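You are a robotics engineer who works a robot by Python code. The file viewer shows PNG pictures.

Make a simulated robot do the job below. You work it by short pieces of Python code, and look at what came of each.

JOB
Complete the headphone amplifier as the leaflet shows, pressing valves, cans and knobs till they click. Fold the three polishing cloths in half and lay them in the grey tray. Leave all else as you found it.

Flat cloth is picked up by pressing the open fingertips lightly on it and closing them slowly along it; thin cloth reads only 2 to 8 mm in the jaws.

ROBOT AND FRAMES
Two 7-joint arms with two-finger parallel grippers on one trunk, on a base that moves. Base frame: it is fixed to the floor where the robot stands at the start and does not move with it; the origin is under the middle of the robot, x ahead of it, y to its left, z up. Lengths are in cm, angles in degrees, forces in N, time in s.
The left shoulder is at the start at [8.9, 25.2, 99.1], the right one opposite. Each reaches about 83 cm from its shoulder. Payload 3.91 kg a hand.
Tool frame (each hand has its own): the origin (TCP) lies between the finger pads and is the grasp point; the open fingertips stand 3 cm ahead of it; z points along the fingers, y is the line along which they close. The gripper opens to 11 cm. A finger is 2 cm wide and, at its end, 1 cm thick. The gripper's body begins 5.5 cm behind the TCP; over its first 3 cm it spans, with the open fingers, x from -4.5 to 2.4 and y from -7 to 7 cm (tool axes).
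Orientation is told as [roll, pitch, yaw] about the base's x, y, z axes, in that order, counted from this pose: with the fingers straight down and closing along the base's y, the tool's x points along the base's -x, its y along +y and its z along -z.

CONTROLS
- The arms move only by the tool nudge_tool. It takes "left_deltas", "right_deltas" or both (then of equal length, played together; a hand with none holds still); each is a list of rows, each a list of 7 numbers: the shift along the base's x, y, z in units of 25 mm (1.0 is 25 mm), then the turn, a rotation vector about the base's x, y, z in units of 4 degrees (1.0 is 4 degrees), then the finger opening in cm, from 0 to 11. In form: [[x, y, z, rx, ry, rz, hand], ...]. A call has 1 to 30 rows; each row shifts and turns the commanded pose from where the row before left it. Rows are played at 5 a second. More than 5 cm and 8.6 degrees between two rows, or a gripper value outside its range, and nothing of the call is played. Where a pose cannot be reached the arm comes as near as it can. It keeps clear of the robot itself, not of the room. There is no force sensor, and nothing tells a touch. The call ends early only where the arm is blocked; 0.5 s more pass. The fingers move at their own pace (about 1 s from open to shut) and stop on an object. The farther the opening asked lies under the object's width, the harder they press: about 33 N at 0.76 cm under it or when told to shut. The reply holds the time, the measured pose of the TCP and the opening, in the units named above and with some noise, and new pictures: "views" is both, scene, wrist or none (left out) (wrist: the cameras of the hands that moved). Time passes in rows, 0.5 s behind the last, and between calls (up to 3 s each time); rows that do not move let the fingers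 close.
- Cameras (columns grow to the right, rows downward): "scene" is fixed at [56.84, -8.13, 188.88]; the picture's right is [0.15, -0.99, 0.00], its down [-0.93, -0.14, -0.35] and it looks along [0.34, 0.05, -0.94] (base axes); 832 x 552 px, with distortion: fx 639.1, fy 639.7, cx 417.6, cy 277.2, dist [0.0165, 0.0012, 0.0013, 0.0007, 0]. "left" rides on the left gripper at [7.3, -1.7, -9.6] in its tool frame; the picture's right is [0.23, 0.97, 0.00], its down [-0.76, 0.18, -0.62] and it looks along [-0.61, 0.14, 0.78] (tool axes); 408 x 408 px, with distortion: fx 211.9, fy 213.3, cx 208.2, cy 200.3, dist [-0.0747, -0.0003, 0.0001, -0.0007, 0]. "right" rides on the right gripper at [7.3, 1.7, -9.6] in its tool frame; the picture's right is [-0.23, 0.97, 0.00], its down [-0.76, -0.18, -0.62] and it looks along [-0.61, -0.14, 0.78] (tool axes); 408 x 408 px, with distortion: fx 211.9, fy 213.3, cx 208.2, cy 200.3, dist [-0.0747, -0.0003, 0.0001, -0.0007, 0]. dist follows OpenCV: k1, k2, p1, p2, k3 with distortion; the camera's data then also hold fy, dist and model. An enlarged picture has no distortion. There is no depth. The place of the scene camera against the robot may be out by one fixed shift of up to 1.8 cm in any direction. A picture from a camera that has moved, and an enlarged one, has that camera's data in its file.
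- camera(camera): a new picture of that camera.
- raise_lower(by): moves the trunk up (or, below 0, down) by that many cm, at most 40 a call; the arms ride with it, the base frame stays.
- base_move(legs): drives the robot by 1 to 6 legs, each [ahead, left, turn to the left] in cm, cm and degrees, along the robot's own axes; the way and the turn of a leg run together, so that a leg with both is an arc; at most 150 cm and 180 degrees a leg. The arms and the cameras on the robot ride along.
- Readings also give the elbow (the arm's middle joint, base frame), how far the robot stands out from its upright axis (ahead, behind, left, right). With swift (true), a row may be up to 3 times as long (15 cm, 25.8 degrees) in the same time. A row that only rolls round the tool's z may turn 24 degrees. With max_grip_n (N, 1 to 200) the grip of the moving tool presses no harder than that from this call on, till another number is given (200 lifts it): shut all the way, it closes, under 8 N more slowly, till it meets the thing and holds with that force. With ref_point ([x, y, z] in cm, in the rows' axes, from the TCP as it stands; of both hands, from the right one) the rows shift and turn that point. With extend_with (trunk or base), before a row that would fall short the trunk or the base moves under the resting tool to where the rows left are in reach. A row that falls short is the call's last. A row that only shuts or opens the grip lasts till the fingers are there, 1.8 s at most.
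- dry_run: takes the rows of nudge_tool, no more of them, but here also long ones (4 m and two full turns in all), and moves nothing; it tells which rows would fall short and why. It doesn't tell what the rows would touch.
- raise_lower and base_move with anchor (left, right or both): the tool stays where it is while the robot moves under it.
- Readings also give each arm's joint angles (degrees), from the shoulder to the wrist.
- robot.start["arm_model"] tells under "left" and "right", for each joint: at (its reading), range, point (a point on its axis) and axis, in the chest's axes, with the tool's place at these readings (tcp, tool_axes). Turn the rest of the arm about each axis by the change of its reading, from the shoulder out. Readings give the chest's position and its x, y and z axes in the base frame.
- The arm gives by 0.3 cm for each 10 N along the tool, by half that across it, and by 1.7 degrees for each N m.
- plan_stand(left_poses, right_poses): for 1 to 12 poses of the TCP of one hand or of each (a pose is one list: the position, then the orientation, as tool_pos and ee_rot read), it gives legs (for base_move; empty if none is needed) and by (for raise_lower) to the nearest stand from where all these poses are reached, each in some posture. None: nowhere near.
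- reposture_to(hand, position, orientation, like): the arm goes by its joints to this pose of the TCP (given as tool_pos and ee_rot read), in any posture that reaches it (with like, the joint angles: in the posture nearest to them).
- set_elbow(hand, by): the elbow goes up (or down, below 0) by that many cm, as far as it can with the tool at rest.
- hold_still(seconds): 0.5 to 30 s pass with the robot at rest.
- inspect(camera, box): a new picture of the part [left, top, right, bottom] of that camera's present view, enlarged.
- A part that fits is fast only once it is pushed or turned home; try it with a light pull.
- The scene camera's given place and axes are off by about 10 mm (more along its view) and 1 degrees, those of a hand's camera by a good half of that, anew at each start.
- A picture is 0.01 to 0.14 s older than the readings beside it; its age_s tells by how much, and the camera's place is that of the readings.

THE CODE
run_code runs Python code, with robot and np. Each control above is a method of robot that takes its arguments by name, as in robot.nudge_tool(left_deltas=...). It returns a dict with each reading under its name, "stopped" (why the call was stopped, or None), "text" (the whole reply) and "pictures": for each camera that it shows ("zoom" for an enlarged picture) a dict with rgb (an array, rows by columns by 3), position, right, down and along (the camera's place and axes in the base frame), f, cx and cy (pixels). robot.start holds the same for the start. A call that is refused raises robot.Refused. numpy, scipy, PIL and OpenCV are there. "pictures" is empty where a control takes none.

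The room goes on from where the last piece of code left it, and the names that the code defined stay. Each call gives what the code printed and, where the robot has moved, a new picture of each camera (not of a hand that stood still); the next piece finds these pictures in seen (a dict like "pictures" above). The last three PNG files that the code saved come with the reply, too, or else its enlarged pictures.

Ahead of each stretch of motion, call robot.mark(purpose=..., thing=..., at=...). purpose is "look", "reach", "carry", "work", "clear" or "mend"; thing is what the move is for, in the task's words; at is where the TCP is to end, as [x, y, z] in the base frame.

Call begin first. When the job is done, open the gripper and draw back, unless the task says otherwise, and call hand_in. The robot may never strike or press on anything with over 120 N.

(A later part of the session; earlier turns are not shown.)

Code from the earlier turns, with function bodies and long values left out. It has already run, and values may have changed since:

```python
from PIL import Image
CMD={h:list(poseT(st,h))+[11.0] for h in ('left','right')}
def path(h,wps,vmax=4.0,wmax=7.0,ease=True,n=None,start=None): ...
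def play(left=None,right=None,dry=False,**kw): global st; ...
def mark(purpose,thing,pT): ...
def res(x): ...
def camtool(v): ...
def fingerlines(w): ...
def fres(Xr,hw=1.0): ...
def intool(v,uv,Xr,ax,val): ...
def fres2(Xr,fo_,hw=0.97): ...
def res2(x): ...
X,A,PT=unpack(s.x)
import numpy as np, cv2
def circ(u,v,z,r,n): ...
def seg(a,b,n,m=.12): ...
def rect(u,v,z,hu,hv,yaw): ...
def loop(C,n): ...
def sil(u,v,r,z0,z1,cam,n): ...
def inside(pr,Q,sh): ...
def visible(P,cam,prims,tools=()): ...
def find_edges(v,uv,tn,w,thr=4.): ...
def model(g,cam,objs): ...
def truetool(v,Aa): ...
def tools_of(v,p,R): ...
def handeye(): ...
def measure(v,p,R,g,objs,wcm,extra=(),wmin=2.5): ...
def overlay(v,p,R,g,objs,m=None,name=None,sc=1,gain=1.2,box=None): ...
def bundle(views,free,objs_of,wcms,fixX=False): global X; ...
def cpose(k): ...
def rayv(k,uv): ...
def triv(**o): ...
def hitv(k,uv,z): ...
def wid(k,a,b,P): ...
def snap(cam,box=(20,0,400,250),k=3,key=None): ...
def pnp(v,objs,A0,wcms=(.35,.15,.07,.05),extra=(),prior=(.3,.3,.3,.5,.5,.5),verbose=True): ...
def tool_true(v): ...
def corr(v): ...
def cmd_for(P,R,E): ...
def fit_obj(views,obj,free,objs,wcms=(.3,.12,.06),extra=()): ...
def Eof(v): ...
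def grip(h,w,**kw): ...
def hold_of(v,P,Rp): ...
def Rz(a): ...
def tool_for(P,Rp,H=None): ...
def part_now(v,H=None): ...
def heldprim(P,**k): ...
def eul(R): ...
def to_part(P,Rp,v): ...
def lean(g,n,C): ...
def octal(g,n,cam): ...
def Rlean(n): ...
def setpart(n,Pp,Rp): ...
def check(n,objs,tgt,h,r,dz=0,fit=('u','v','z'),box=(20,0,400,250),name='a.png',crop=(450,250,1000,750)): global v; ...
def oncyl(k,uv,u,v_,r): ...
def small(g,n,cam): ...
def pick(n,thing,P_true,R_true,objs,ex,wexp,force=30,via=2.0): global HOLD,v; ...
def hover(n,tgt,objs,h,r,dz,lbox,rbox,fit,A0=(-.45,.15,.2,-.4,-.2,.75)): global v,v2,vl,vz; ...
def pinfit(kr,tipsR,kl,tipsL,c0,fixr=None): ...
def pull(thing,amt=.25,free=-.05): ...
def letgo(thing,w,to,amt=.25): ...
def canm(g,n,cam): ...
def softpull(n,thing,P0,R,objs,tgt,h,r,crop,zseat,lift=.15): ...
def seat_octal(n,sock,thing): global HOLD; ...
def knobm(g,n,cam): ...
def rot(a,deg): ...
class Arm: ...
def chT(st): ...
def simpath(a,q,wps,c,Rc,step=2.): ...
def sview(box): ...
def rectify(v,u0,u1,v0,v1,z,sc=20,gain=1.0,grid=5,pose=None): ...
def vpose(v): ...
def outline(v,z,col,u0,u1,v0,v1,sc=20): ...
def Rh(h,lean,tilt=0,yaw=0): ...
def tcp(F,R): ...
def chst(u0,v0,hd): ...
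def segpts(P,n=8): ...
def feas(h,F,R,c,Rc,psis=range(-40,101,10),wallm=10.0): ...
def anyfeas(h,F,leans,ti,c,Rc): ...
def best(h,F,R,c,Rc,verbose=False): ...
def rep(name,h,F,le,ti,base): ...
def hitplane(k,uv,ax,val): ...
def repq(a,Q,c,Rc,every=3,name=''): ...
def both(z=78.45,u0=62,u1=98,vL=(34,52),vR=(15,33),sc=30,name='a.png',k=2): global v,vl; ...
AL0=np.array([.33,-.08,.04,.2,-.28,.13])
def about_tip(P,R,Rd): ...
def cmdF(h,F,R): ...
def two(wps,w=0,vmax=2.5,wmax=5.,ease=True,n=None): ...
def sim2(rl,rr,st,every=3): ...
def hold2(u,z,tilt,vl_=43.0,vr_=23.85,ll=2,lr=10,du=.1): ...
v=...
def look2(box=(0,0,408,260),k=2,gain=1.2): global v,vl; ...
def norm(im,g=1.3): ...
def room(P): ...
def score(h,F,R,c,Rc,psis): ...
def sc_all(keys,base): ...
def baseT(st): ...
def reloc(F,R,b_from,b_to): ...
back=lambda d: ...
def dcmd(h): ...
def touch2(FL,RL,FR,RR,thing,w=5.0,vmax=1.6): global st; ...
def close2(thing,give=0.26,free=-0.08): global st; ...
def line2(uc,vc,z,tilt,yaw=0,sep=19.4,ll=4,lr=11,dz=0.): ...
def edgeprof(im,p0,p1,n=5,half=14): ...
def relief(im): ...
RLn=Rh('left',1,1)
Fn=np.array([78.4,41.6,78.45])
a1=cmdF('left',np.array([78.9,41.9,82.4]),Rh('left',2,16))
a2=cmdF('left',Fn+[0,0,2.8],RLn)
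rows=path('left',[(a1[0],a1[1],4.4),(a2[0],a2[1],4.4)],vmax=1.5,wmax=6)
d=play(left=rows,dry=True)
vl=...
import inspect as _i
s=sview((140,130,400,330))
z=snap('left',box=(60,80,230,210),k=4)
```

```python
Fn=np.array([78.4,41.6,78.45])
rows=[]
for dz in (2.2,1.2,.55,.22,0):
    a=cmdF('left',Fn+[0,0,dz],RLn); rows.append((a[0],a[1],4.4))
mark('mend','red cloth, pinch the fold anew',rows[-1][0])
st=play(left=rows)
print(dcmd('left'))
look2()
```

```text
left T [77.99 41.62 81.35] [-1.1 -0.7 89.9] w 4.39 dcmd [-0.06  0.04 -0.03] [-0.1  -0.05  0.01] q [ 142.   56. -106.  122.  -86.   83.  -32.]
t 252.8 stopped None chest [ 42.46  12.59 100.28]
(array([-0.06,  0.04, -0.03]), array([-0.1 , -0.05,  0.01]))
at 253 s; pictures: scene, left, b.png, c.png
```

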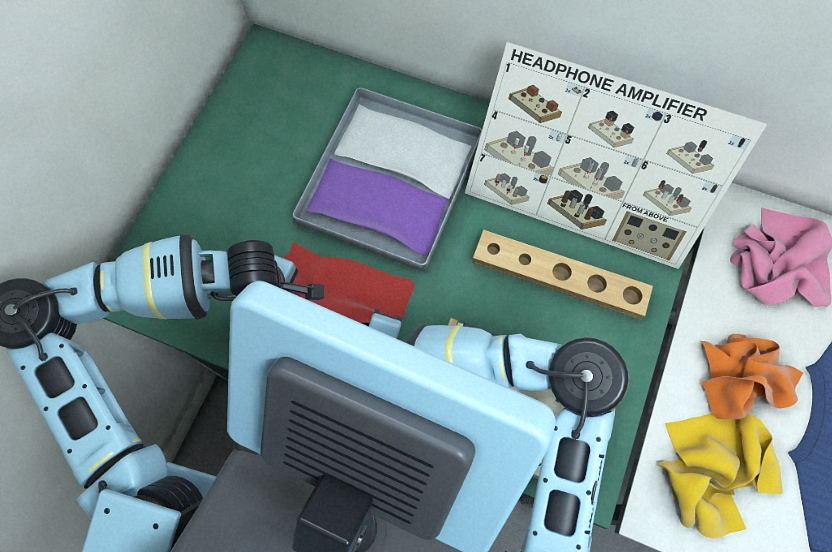

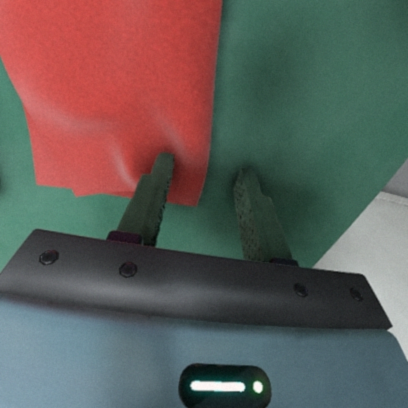

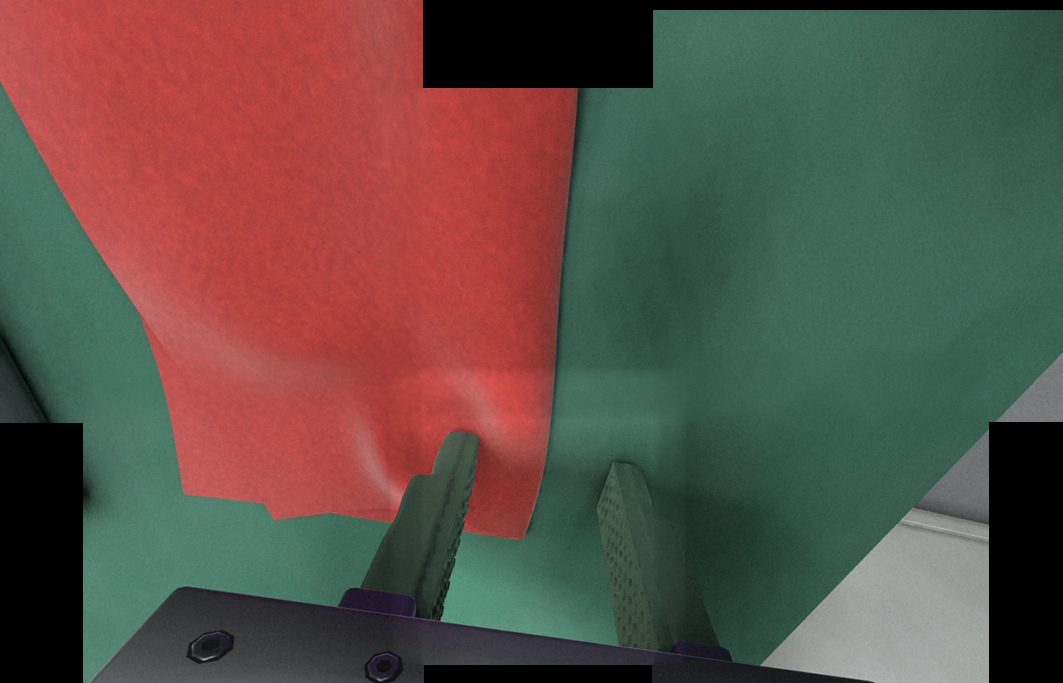

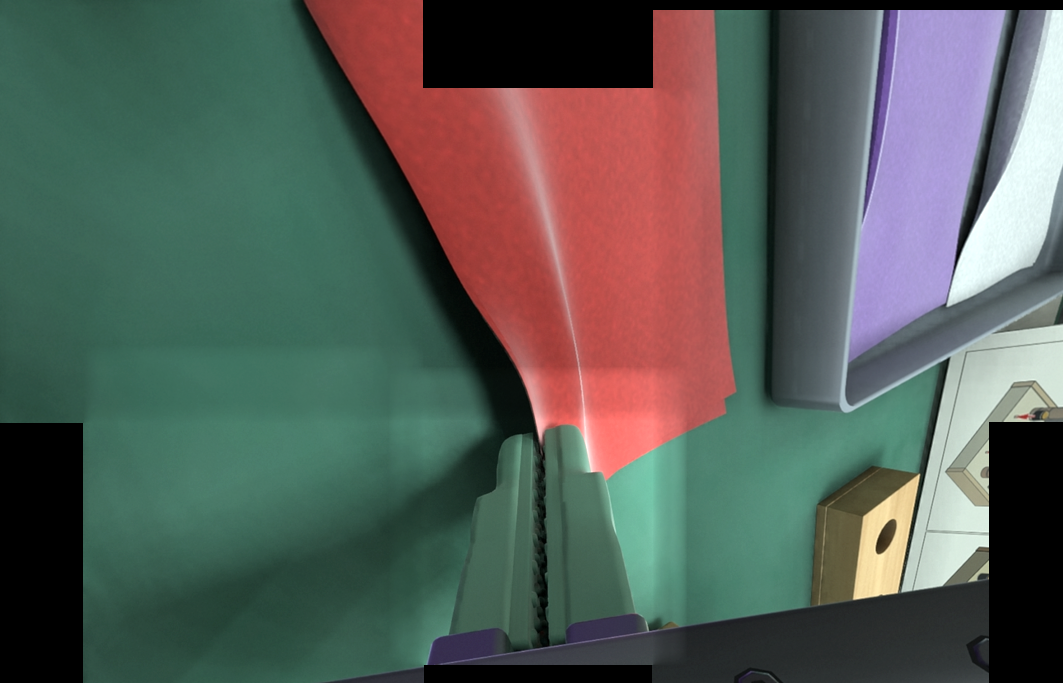

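```python
z=snap('left',box=(40,100,230,220),k=4); A[z['key']]=AL0.copy()
Image.fromarray(np.clip(z['rgb']*1.3,0,255).astype(np.uint8)).save('b.png')
Image.fromarray(rectify(vl,74,94,32,48,78.6,sc=50,grid=2,gain=1.3)).save('c.png')
g=z['rgb'].astype(float)[...,1]; g=cv2.GaussianBlur(z['rgb'].astype(np.float32),(0,0),1.5)
im=np.clip((g[...,0]-120)*3,0,255).astype(np.uint8); Image.fromarray(im).save('a.png')
print(dcmd('left'))
```

```text
(array([-0.06,  0.04, -0.03]), array([-0.1 , -0.05,  0.01]))
at 253 s; pictures: b.png, c.png, a.png
```

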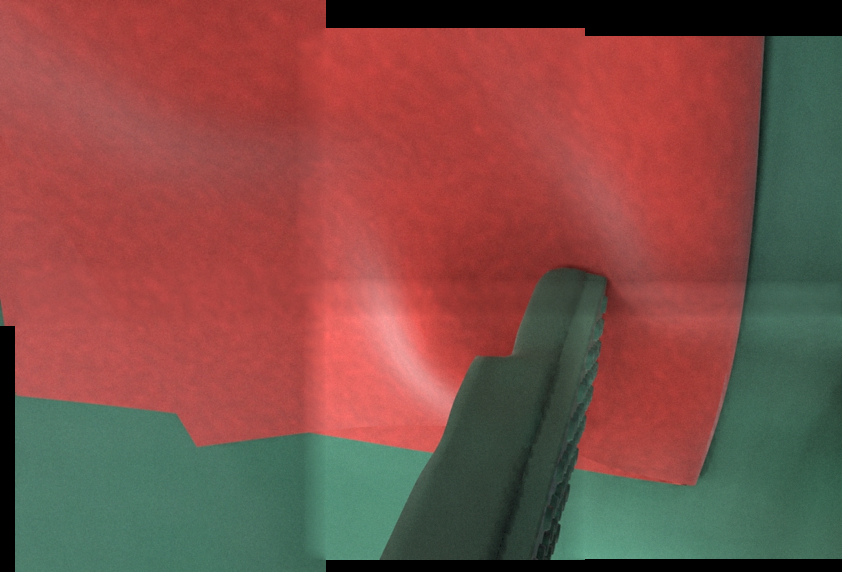

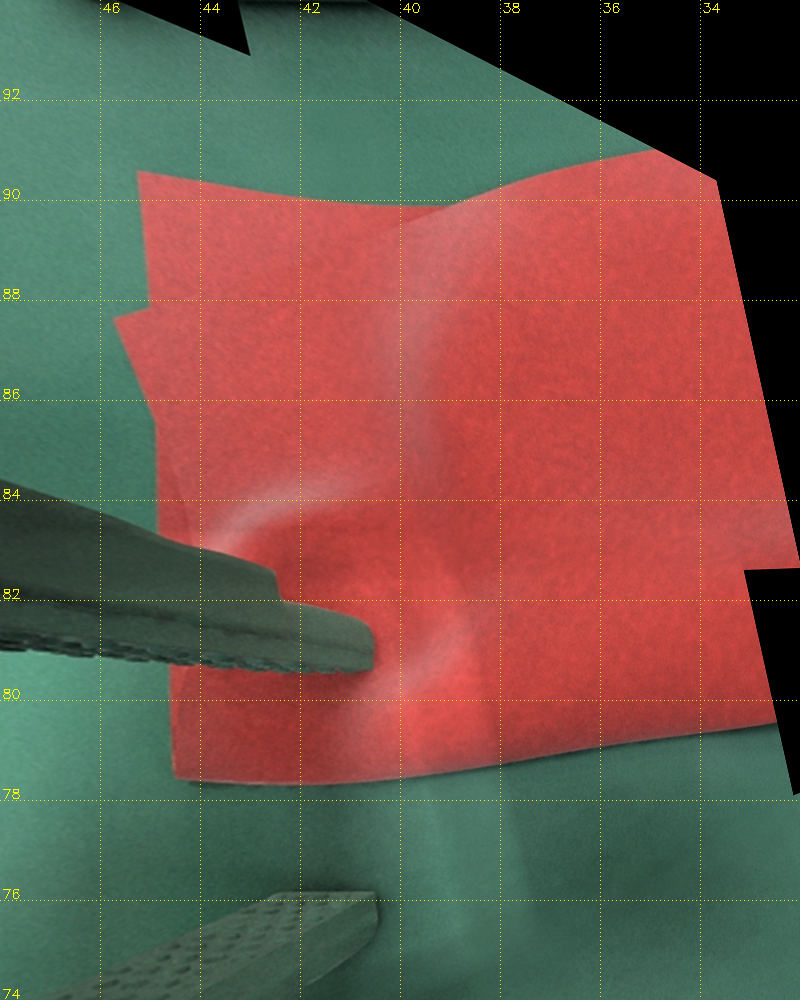

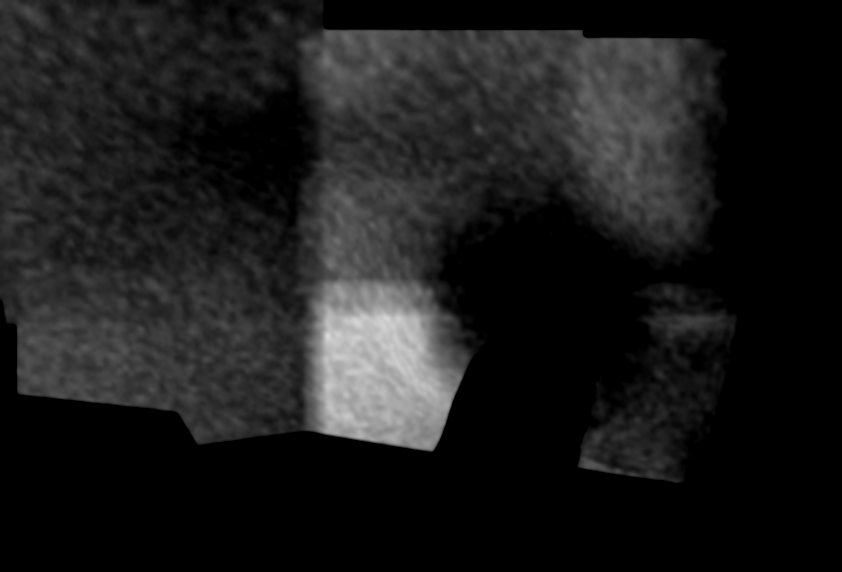

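```python
rows=[]
for w in [4.4,4.0,3.6,3.2,2.8,2.4,2.0,1.6,1.2,.8,.4,0,0]:
    F=Fn+[0.9*(4.4-max(w,.3))/2,0,-.22]
    a=cmdF('left',F,RLn); rows.append((a[0],a[1],w))
FLn=F.copy()
mark('mend','red cloth, pinch the fold anew',rows[-1][0])
st=play(left=rows,max_grip_n=30)
print(dcmd('left'))
look2()
z=snap('left',box=(40,100,230,220),k=4); A[z['key']]=AL0.copy()
Image.fromarray(rectify(vl,74,94,32,48,78.6,sc=50,grid=2,gain=1.3)).save('c.png')
```

```text
left T [79.77 41.6  81.3 ] [-0.6 -0.7 89.8] w 0.43 dcmd [-0.13  0.03  0.14] [-0.1   0.45 -0.08] q [ 142.   54. -107.  118.  -85.   82.  -34.]
t 260.6 stopped None chest [ 42.39  12.61 100.37]
(array([-0.13,  0.03,  0.14]), array([-0.1 ,  0.45, -0.08]))
at 261 s; pictures: scene, left, b.png, c.png
```

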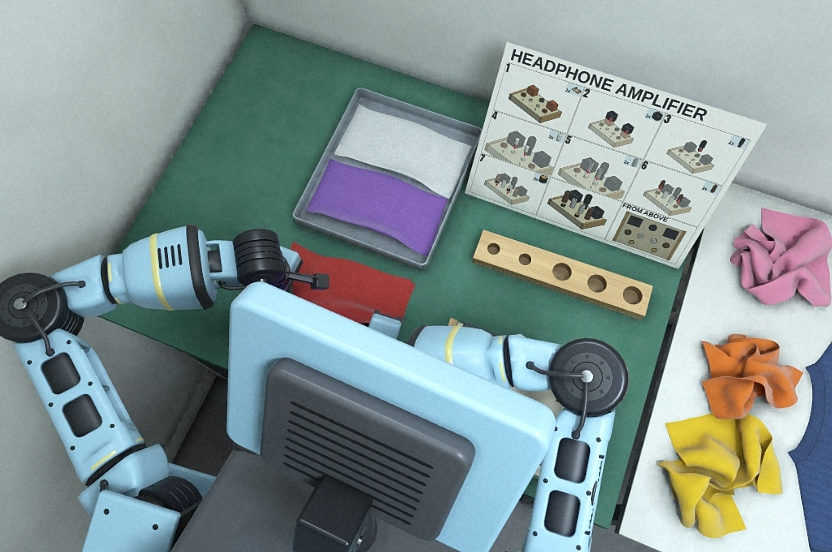

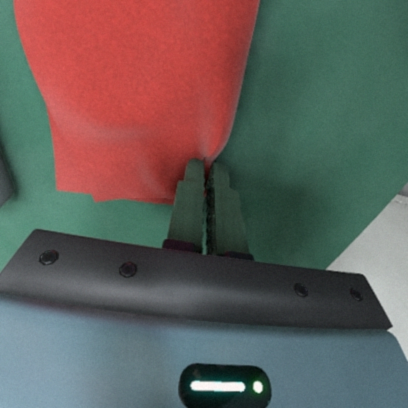

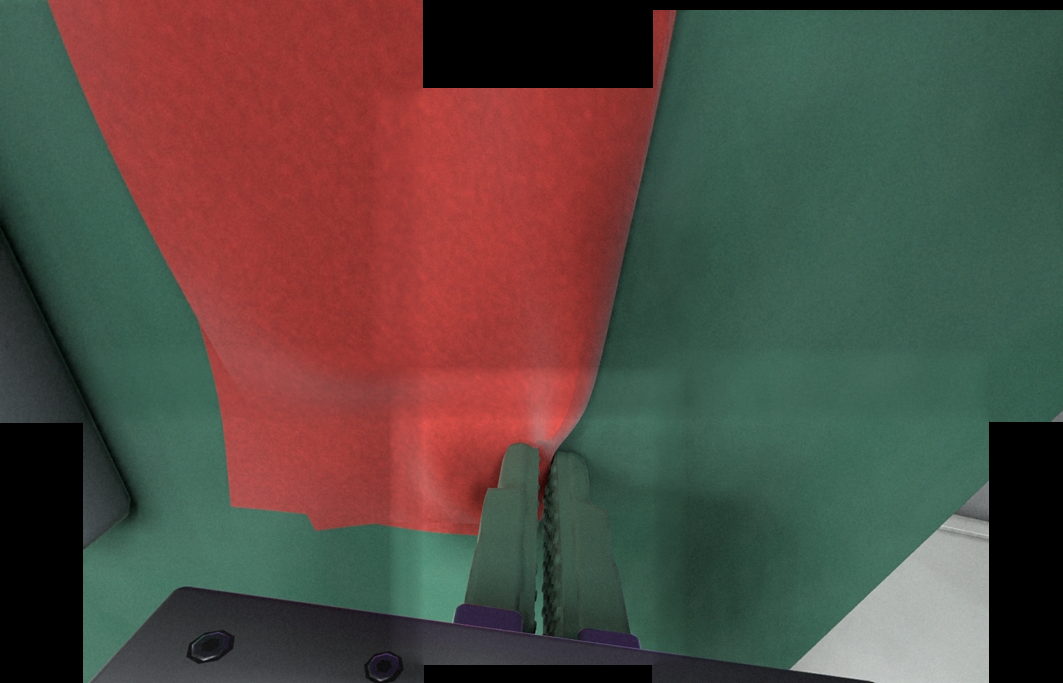

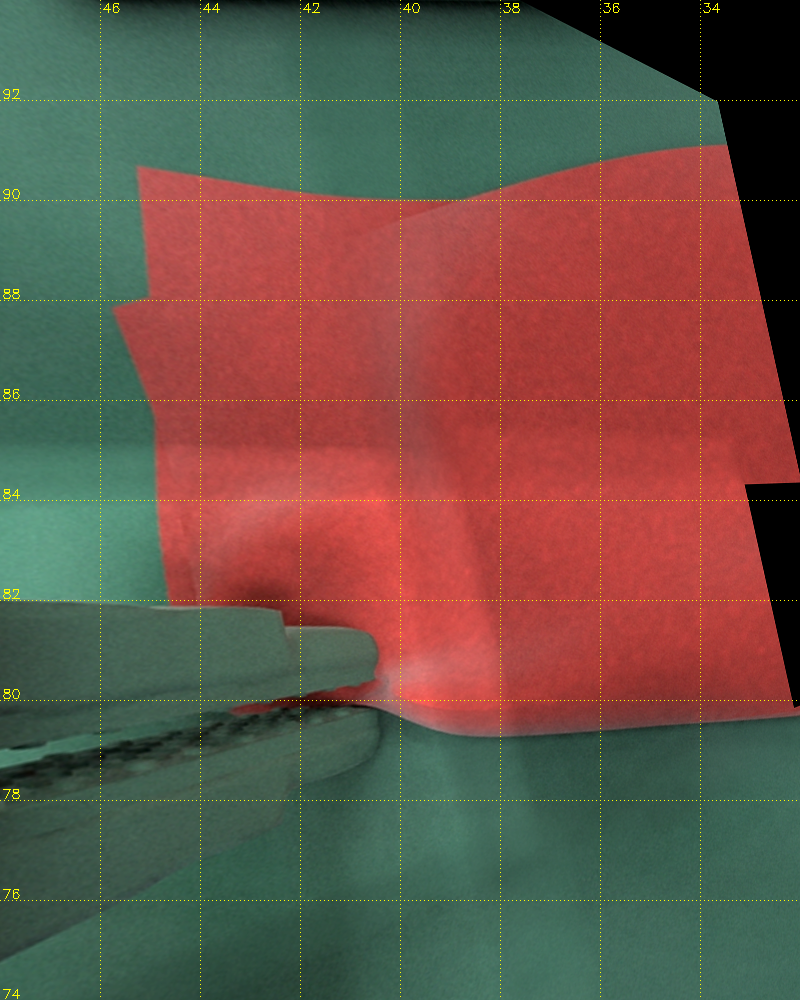

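```python
w1=(np.array([80.7,41.65,81.0]),Rh('left',1,8),np.array([81.5,22.85,81.6]),Rh('right',10,30))
wps=[w1,hold2(83,87,20,vl_=41.9,vr_=22.95,du=-.2),hold2(87.5,94.6,28,vl_=42.1,vr_=23.1,du=0)]
wps[1]=(wps[1][0],wps[1][1],wps[1][2],Rh('right',10,28))
rl,rr=two(wps,vmax=1.8)
sim2(rl,rr,st)
d=play(left=rl,right=rr,dry=True)
if d['text'].startswith('every'):
    mark('carry','red cloth, folded',rr[-1][0]); st=play(left=rl,right=rr)
    look2(box=(0,0,408,300))
```

```text
left min margin 15 J4 min 117 room [12.2 22.7 33.9] elbow v max 66.3 end q [155  55 -98 117 -92  82 -33] psi 5
right min margin 19 J4 min 97 room [58.8 20.4 10.4] elbow v max -8.9 end q [151   9 -92  97 -94  81   5] psi 17
every row is in reach
left T [85.81 42.14 97.21] [-28.   -1.5  90.6] w 0.17 dcmd [0.01 0.11 0.03] [-0.07  0.06 -0.21] q [151.  55. -94. 117. -93.  84. -34.]
right T [86.53 22.89 97.2 ] [ 28.9   9.1 -86. ] w 0.2 dcmd [-0.03 -0.04  0.02] [ 0.02 -0.26 -0.02] q [151.   9. -92.  98. -95.  81.   5.]
t 263.2 stopped None chest [ 42.42  12.61 100.41]
at 264 s; pictures: scene, right, left, b.png, c.png
```

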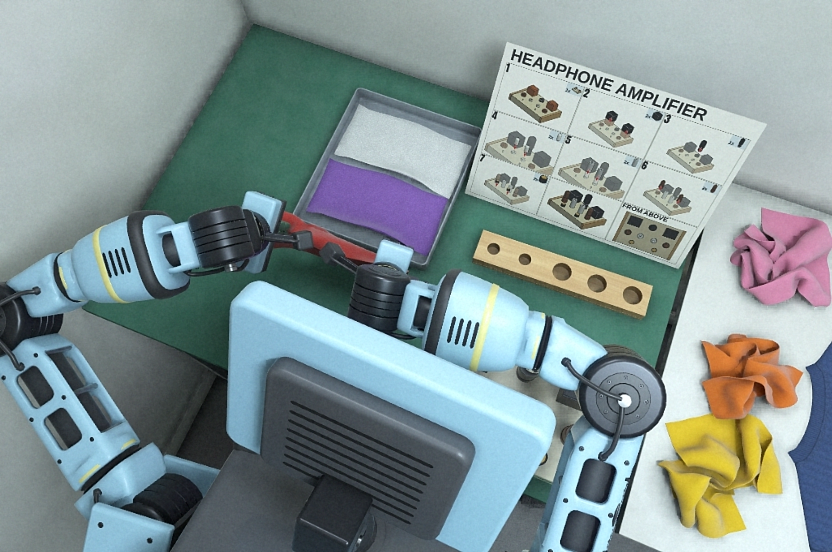

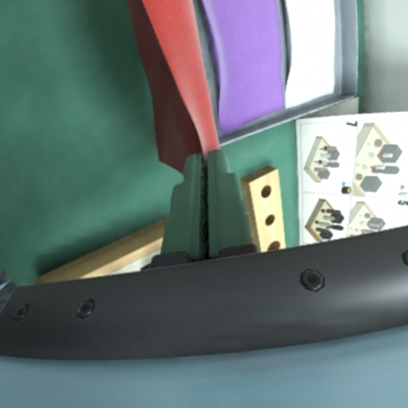

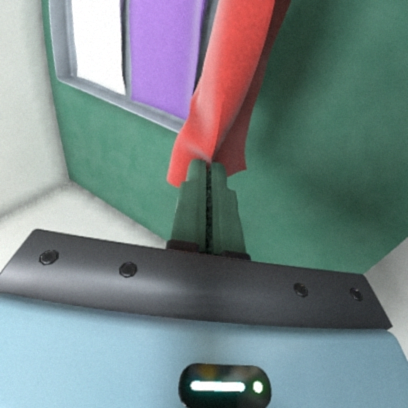

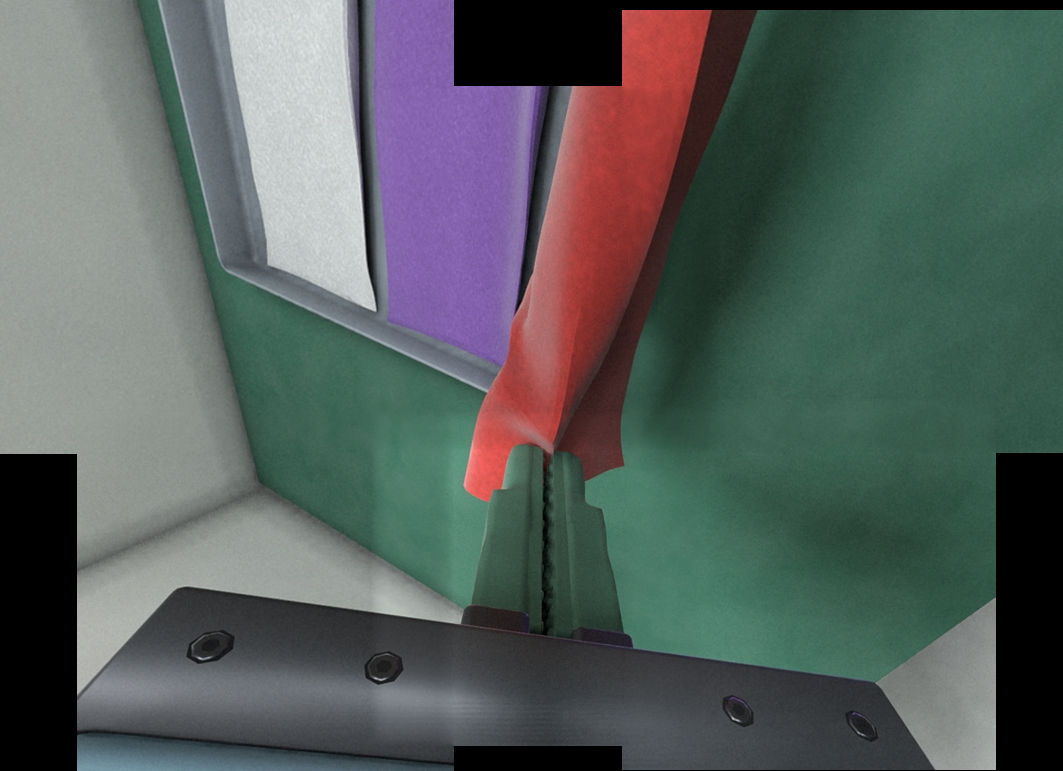

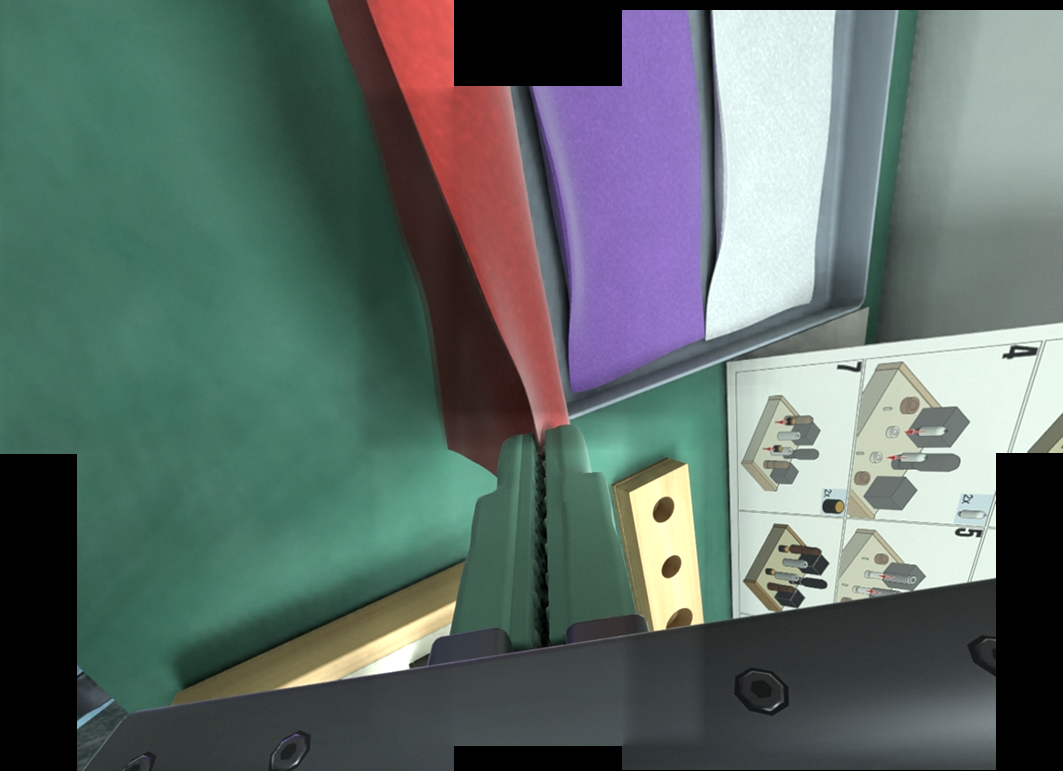

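```python
z=snap('left',box=(140,60,280,210),k=5); A[z['key']]=AL0.copy()
Image.fromarray(np.clip(z['rgb']*1.2,0,255).astype(np.uint8)).save('b.png')
s=sview((265,190,405,285))
Image.fromarray(np.clip(s['rgb']*1.5,0,255).astype(np.uint8)).save('a.png')
z2=snap('right',box=(60,0,260,120),k=4)
Image.fromarray(np.clip(z2['rgb']*1.2,0,255).astype(np.uint8)).save('c.png')
```

```text
at 264 s; pictures: b.png, a.png, c.png
```

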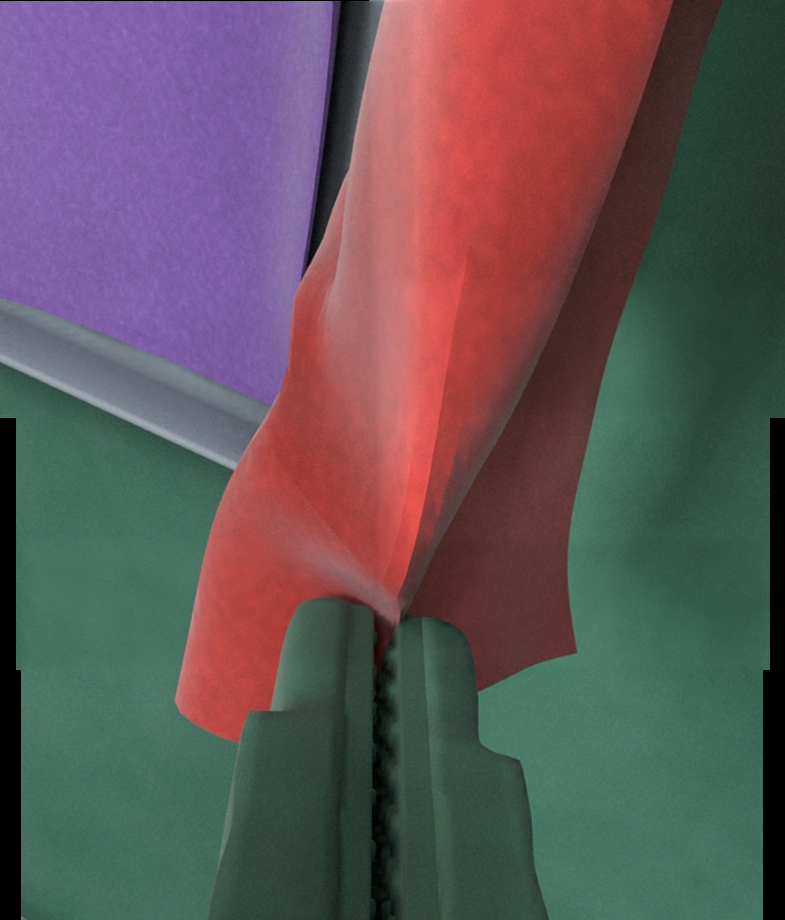

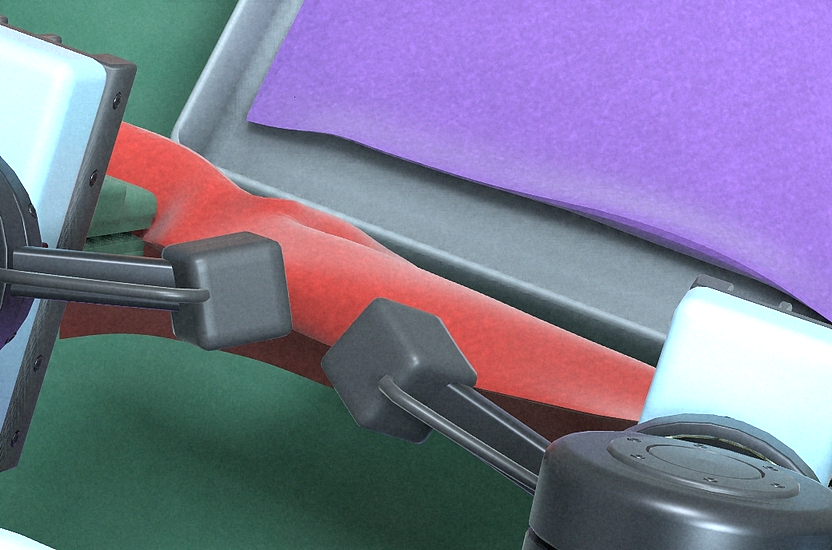

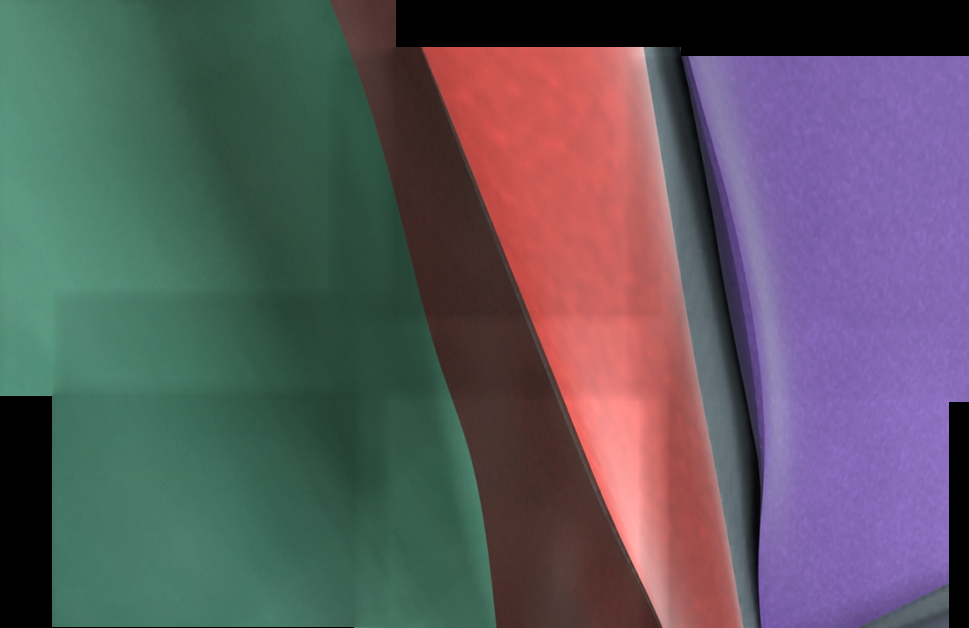

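```python
H=lambda u,z,t,vr=22.95,lr=12:hold2(u,z,t,vl_=42.4,vr_=vr,lr=lr,du=0)
car=[H(95,95.3,34,23.2,11),H(104,94.9,45,23.05),H(111.6,93.1,49)]
lay=[H(111.6,90.7,49),H(110.4,89.5,48),H(108.8,88.5,46),H(106.1,85.9,42,23.0),H(103.2,82.9,36,23.05,11),H(101.3,81.0,32,23.1,10)]
rl,rr=two(car+lay,vmax=2.5)
sim2(rl,rr,st)
rl,rr=two(car,vmax=2.5)
sim2(rl,rr,st)
d=play(left=rl,right=rr,dry=True)
```

```text
left min margin 19 J4 min 76 room [13.5 21.3 34.1] elbow v max 65.0 end q [ 134   43 -101   94 -111   64  -38] psi 8
right min margin 19 J4 min 59 room [58.8 21.   8.4] elbow v max -6.9 end q [ 135    5 -102   76 -110   65   -7] psi 14
left min margin 19 J4 min 76 room [13.5 24.9 38.4] elbow v max 65.0 end q [ 139   35  -96   76 -114   56  -44] psi 5
right min margin 19 J4 min 59 room [58.9 24.4 12.9] elbow v max -6.9 end q [ 140    2 -101   59 -114   57  -19] psi 16
every row is in reach
at 264 s; pictures: scene
```

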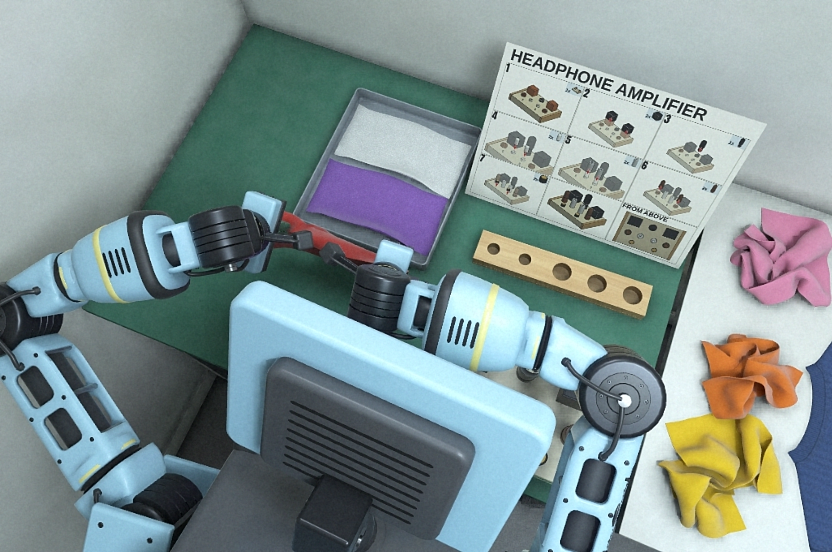

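```python
mark('carry','red cloth, folded, to the tray',rr[-1][0]); st=play(left=rl,right=rr)
look2(box=(0,0,408,300))
s=sview((290,100,470,220))
Image.fromarray(np.clip(s['rgb']*1.0,0,255).astype(np.uint8)).save('a.png')
```

```text
left T [109.08  42.36  94.96] [-48.9  -1.1  91.4] w 0.17 dcmd [ 0.04  0.03 -0.04] [-0.01  0.16  0.02] q [ 139.   34.  -96.   76. -114.   56.  -44.]
right T [109.87  22.64  94.98] [ 49.8   8.1 -81.7] w 0.2 dcmd [ 0.04 -0.04 -0.05] [-0.02  0.12 -0.04] q [ 140.    2. -100.   59. -114.   58.  -20.]
t 266.8 stopped None chest [ 42.46  12.62 100.27]
at 268 s; pictures: scene, right, left, b.png, c.png, a.png
```

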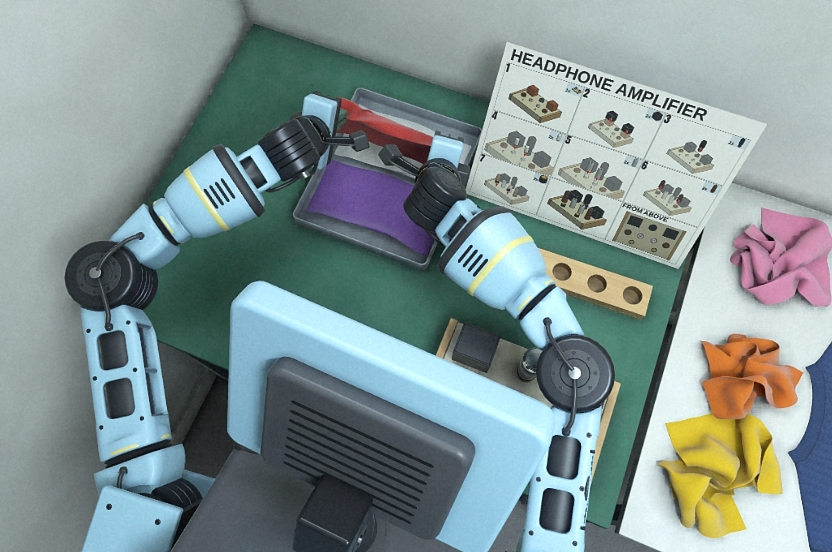

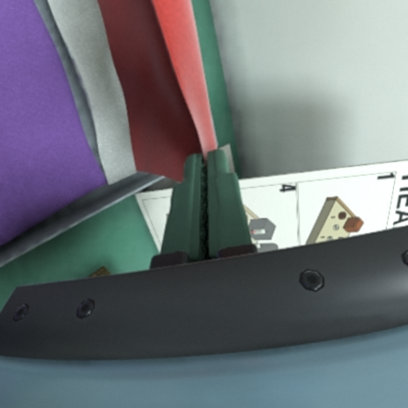

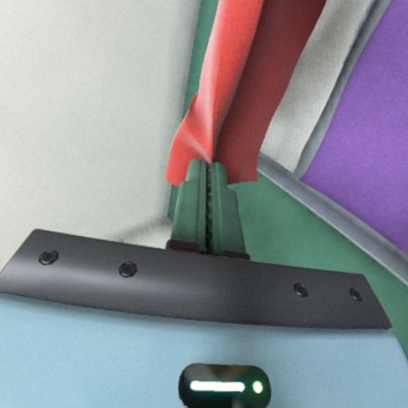

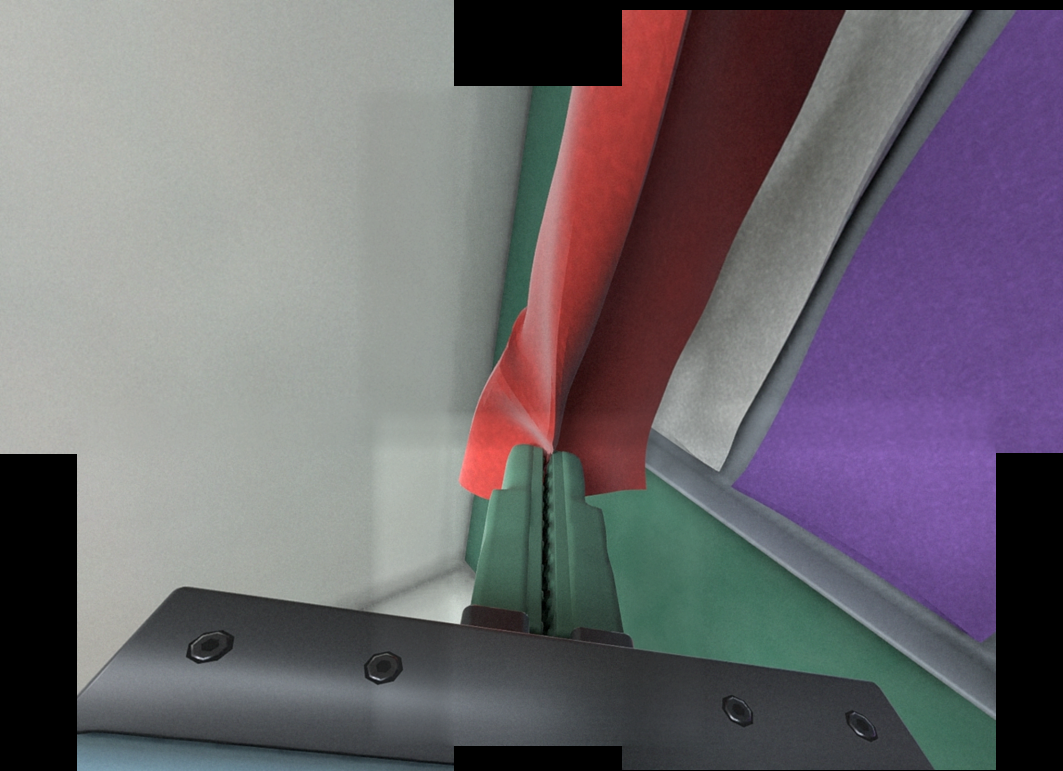

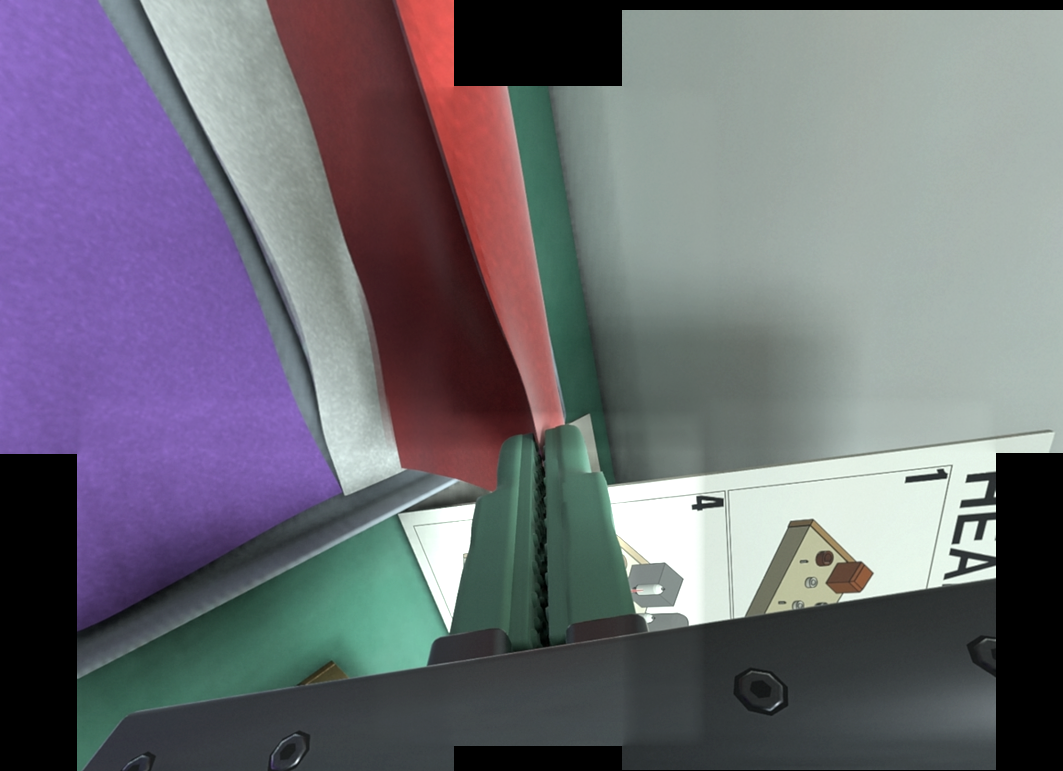

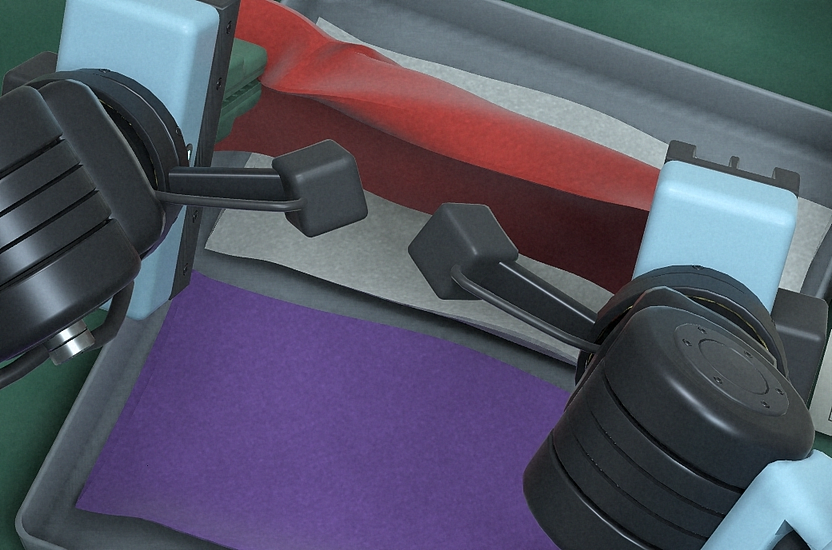

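```python
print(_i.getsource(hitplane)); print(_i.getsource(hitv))
for nm,vv,px in (('L corner',vl,(646,489)),('R corner',v,(401,468)),('L bulge',vl,(461,484)),('L bulge2',vl,(520,310))):
    p,R=vpose(vv)
    a=hitv(vv,px,85.0); 
    d=(np.array(a).ravel()-p); d/=np.linalg.norm(d)
    print(nm,[np.round(p+d*(u-p[0])/d[0],1) for u in (110.5,111.5,112.5,113.5,114.5)])
```

```text
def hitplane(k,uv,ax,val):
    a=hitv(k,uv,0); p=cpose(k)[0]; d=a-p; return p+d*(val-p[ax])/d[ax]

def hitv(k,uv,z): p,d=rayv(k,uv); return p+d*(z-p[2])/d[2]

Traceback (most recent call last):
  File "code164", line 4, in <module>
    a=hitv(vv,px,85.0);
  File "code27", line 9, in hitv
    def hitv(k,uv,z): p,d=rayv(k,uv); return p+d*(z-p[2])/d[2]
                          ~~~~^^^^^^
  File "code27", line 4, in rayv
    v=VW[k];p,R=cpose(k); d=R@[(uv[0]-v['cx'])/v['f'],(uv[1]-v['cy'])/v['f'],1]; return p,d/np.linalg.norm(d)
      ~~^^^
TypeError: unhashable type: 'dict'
at 268 s; pictures: none, as the robot has not moved
```

```python
for nm,vv,px in (('L corner',vl,(646,489)),('R corner',v,(401,468)),('L bulge',vl,(461,484)),('L bulge2',vl,(520,310))):
    print(nm,[np.round(hitplane(vv['key'],px,0,u),1) for u in (110.5,111.5,112.5,113.5,114.5)])
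```

```text
L corner [array([110.5,  44. ,  87.4]), array([111.5,  45.4,  85.3]), array([112.5,  46.7,  83.2]), array([113.5,  48.1,  81.1]), array([114.5,  49.4,  79. ])]
R corner [array([110.5,  22.4,  85.6]), array([111.5,  21.8,  83.3]), array([112.5,  21.2,  81. ]), array([113.5,  20.7,  78.7]), array([114.5,  20.1,  76.4])]
L bulge [array([110.5,  40.9,  97. ]), array([111.5,  41.8,  96.3]), array([112.5,  42.7,  95.6]), array([113.5,  43.6,  94.9]), array([114.5,  44.5,  94.1])]
L bulge2 [array([110.5,  36.8,  96.1]), array([111.5,  37.1,  95.2]), array([112.5,  37.5,  94.4]), array([113.5,  37.8,  93.5]), array([114.5,  38.1,  92.6])]
at 268 s; pictures: none, as the robot has not moved
```

```python
for px in ((660,476),(800,577),(990,713)): print('L rim outer',np.round(hitv(vl['key'],px,81.5),2))
for px in ((722,470),(733,487),(982,640)): print('L cloth corners',np.round(hitv(vl['key'],px,78.9),2))
for px in ((440,490),(250,588),(85,675)): print('R rim outer',np.round(hitv(v['key'],px,81.5),2))
for px in ((344,494),(330,490),(100,622)): print('R cloth corners',np.round(hitv(v['key'],px,78.9),2))
s2=sview((290,130,370,190)); 
z=snap('left',box=(200,120,330,230),k=5); A[z['key']]=AL0.copy()
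Image.fromarray(np.clip(z['rgb']*1.3,0,255).astype(np.uint8)).save('b.png')
Image.fromarray(np.clip(s2['rgb']*1.5,0,255).astype(np.uint8)).save('a.png')
```

```text
L rim outer [112.85  46.56  81.5 ]
L rim outer [104.    46.62  81.5 ]
L rim outer [95.94 46.64 81.5 ]
L cloth corners [110.71  45.43  78.9 ]
L cloth corners [109.66  45.93  78.9 ]
L cloth corners [97.35 45.53 78.9 ]
R rim outer [113.93  19.33  81.5 ]
R rim outer [103.92  19.33  81.5 ]
R rim outer [98.44 19.27 81.5 ]
R cloth corners [109.87  20.69  78.9 ]
R cloth corners [109.32  21.18  78.9 ]
R cloth corners [99.24 20.03 78.9 ]
at 268 s; pictures: b.png, a.png
```

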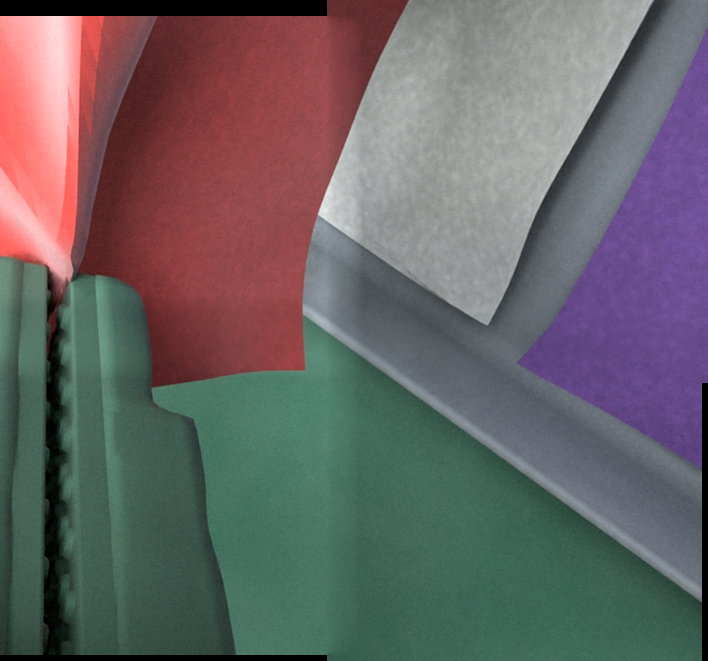

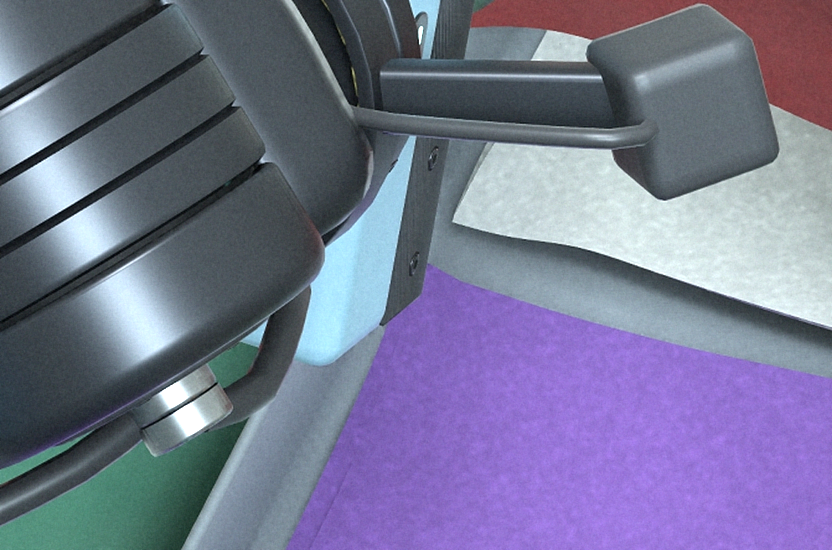

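```python
H=lambda u,z,t,vr=21.7,lr=12:hold2(u,z,t,vl_=41.15,vr_=vr,lr=lr,du=0)
lay=[H(111.5,92.5,49),H(111.4,90.7,49),H(110.2,89.5,48),H(108.6,88.5,46),H(105.9,85.9,42,21.75),H(103.1,82.9,36,21.8,11),H(101.3,81.0,32,21.9,10)]
rl,rr=two(lay,vmax=1.1)
sim2(rl,rr,st); print(len(rl))
d=play(left=rl,right=rr,dry=True)
if d['text'].startswith('every'):
    mark('carry','red cloth, lay it folded in the tray',rr[-1][0]); st=play(left=rl,right=rr)
    e=lay[-1]
    look2(box=(0,0,408,300))
    s=sview((280,120,470,260)); Image.fromarray(s['rgb']).save('a.png')
```

```text
left min margin 31 J4 min 77 room [18.1 21.3 32.9] elbow v max 60.4 end q [ 134   42 -100   94 -111   65  -36] psi 8
right min margin 26 J4 min 61 room [60.  21.   8.2] elbow v max -7.7 end q [ 135    7 -102   79 -110   65   -7] psi 14
16
every row is in reach
left T [99.41 41.19 83.39] [-32.   -1.7  90.9] w 0.17 dcmd [-0.    0.11 -0.08] [ 0.2   0.07 -0.03] q [ 134.   41. -101.   94. -111.   64.  -36.]
right T [100.18  21.74  83.56] [ 32.7   8.7 -85.4] w 0.2 dcmd [-0.    0.01  0.08] [-0.04 -0.03  0.02] q [ 135.    7. -103.   79. -110.   64.   -7.]
t 271.3 stopped None chest [ 42.44  12.62 100.47]
at 271 s; pictures: scene, right, left, b.png, c.png, a.png
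```

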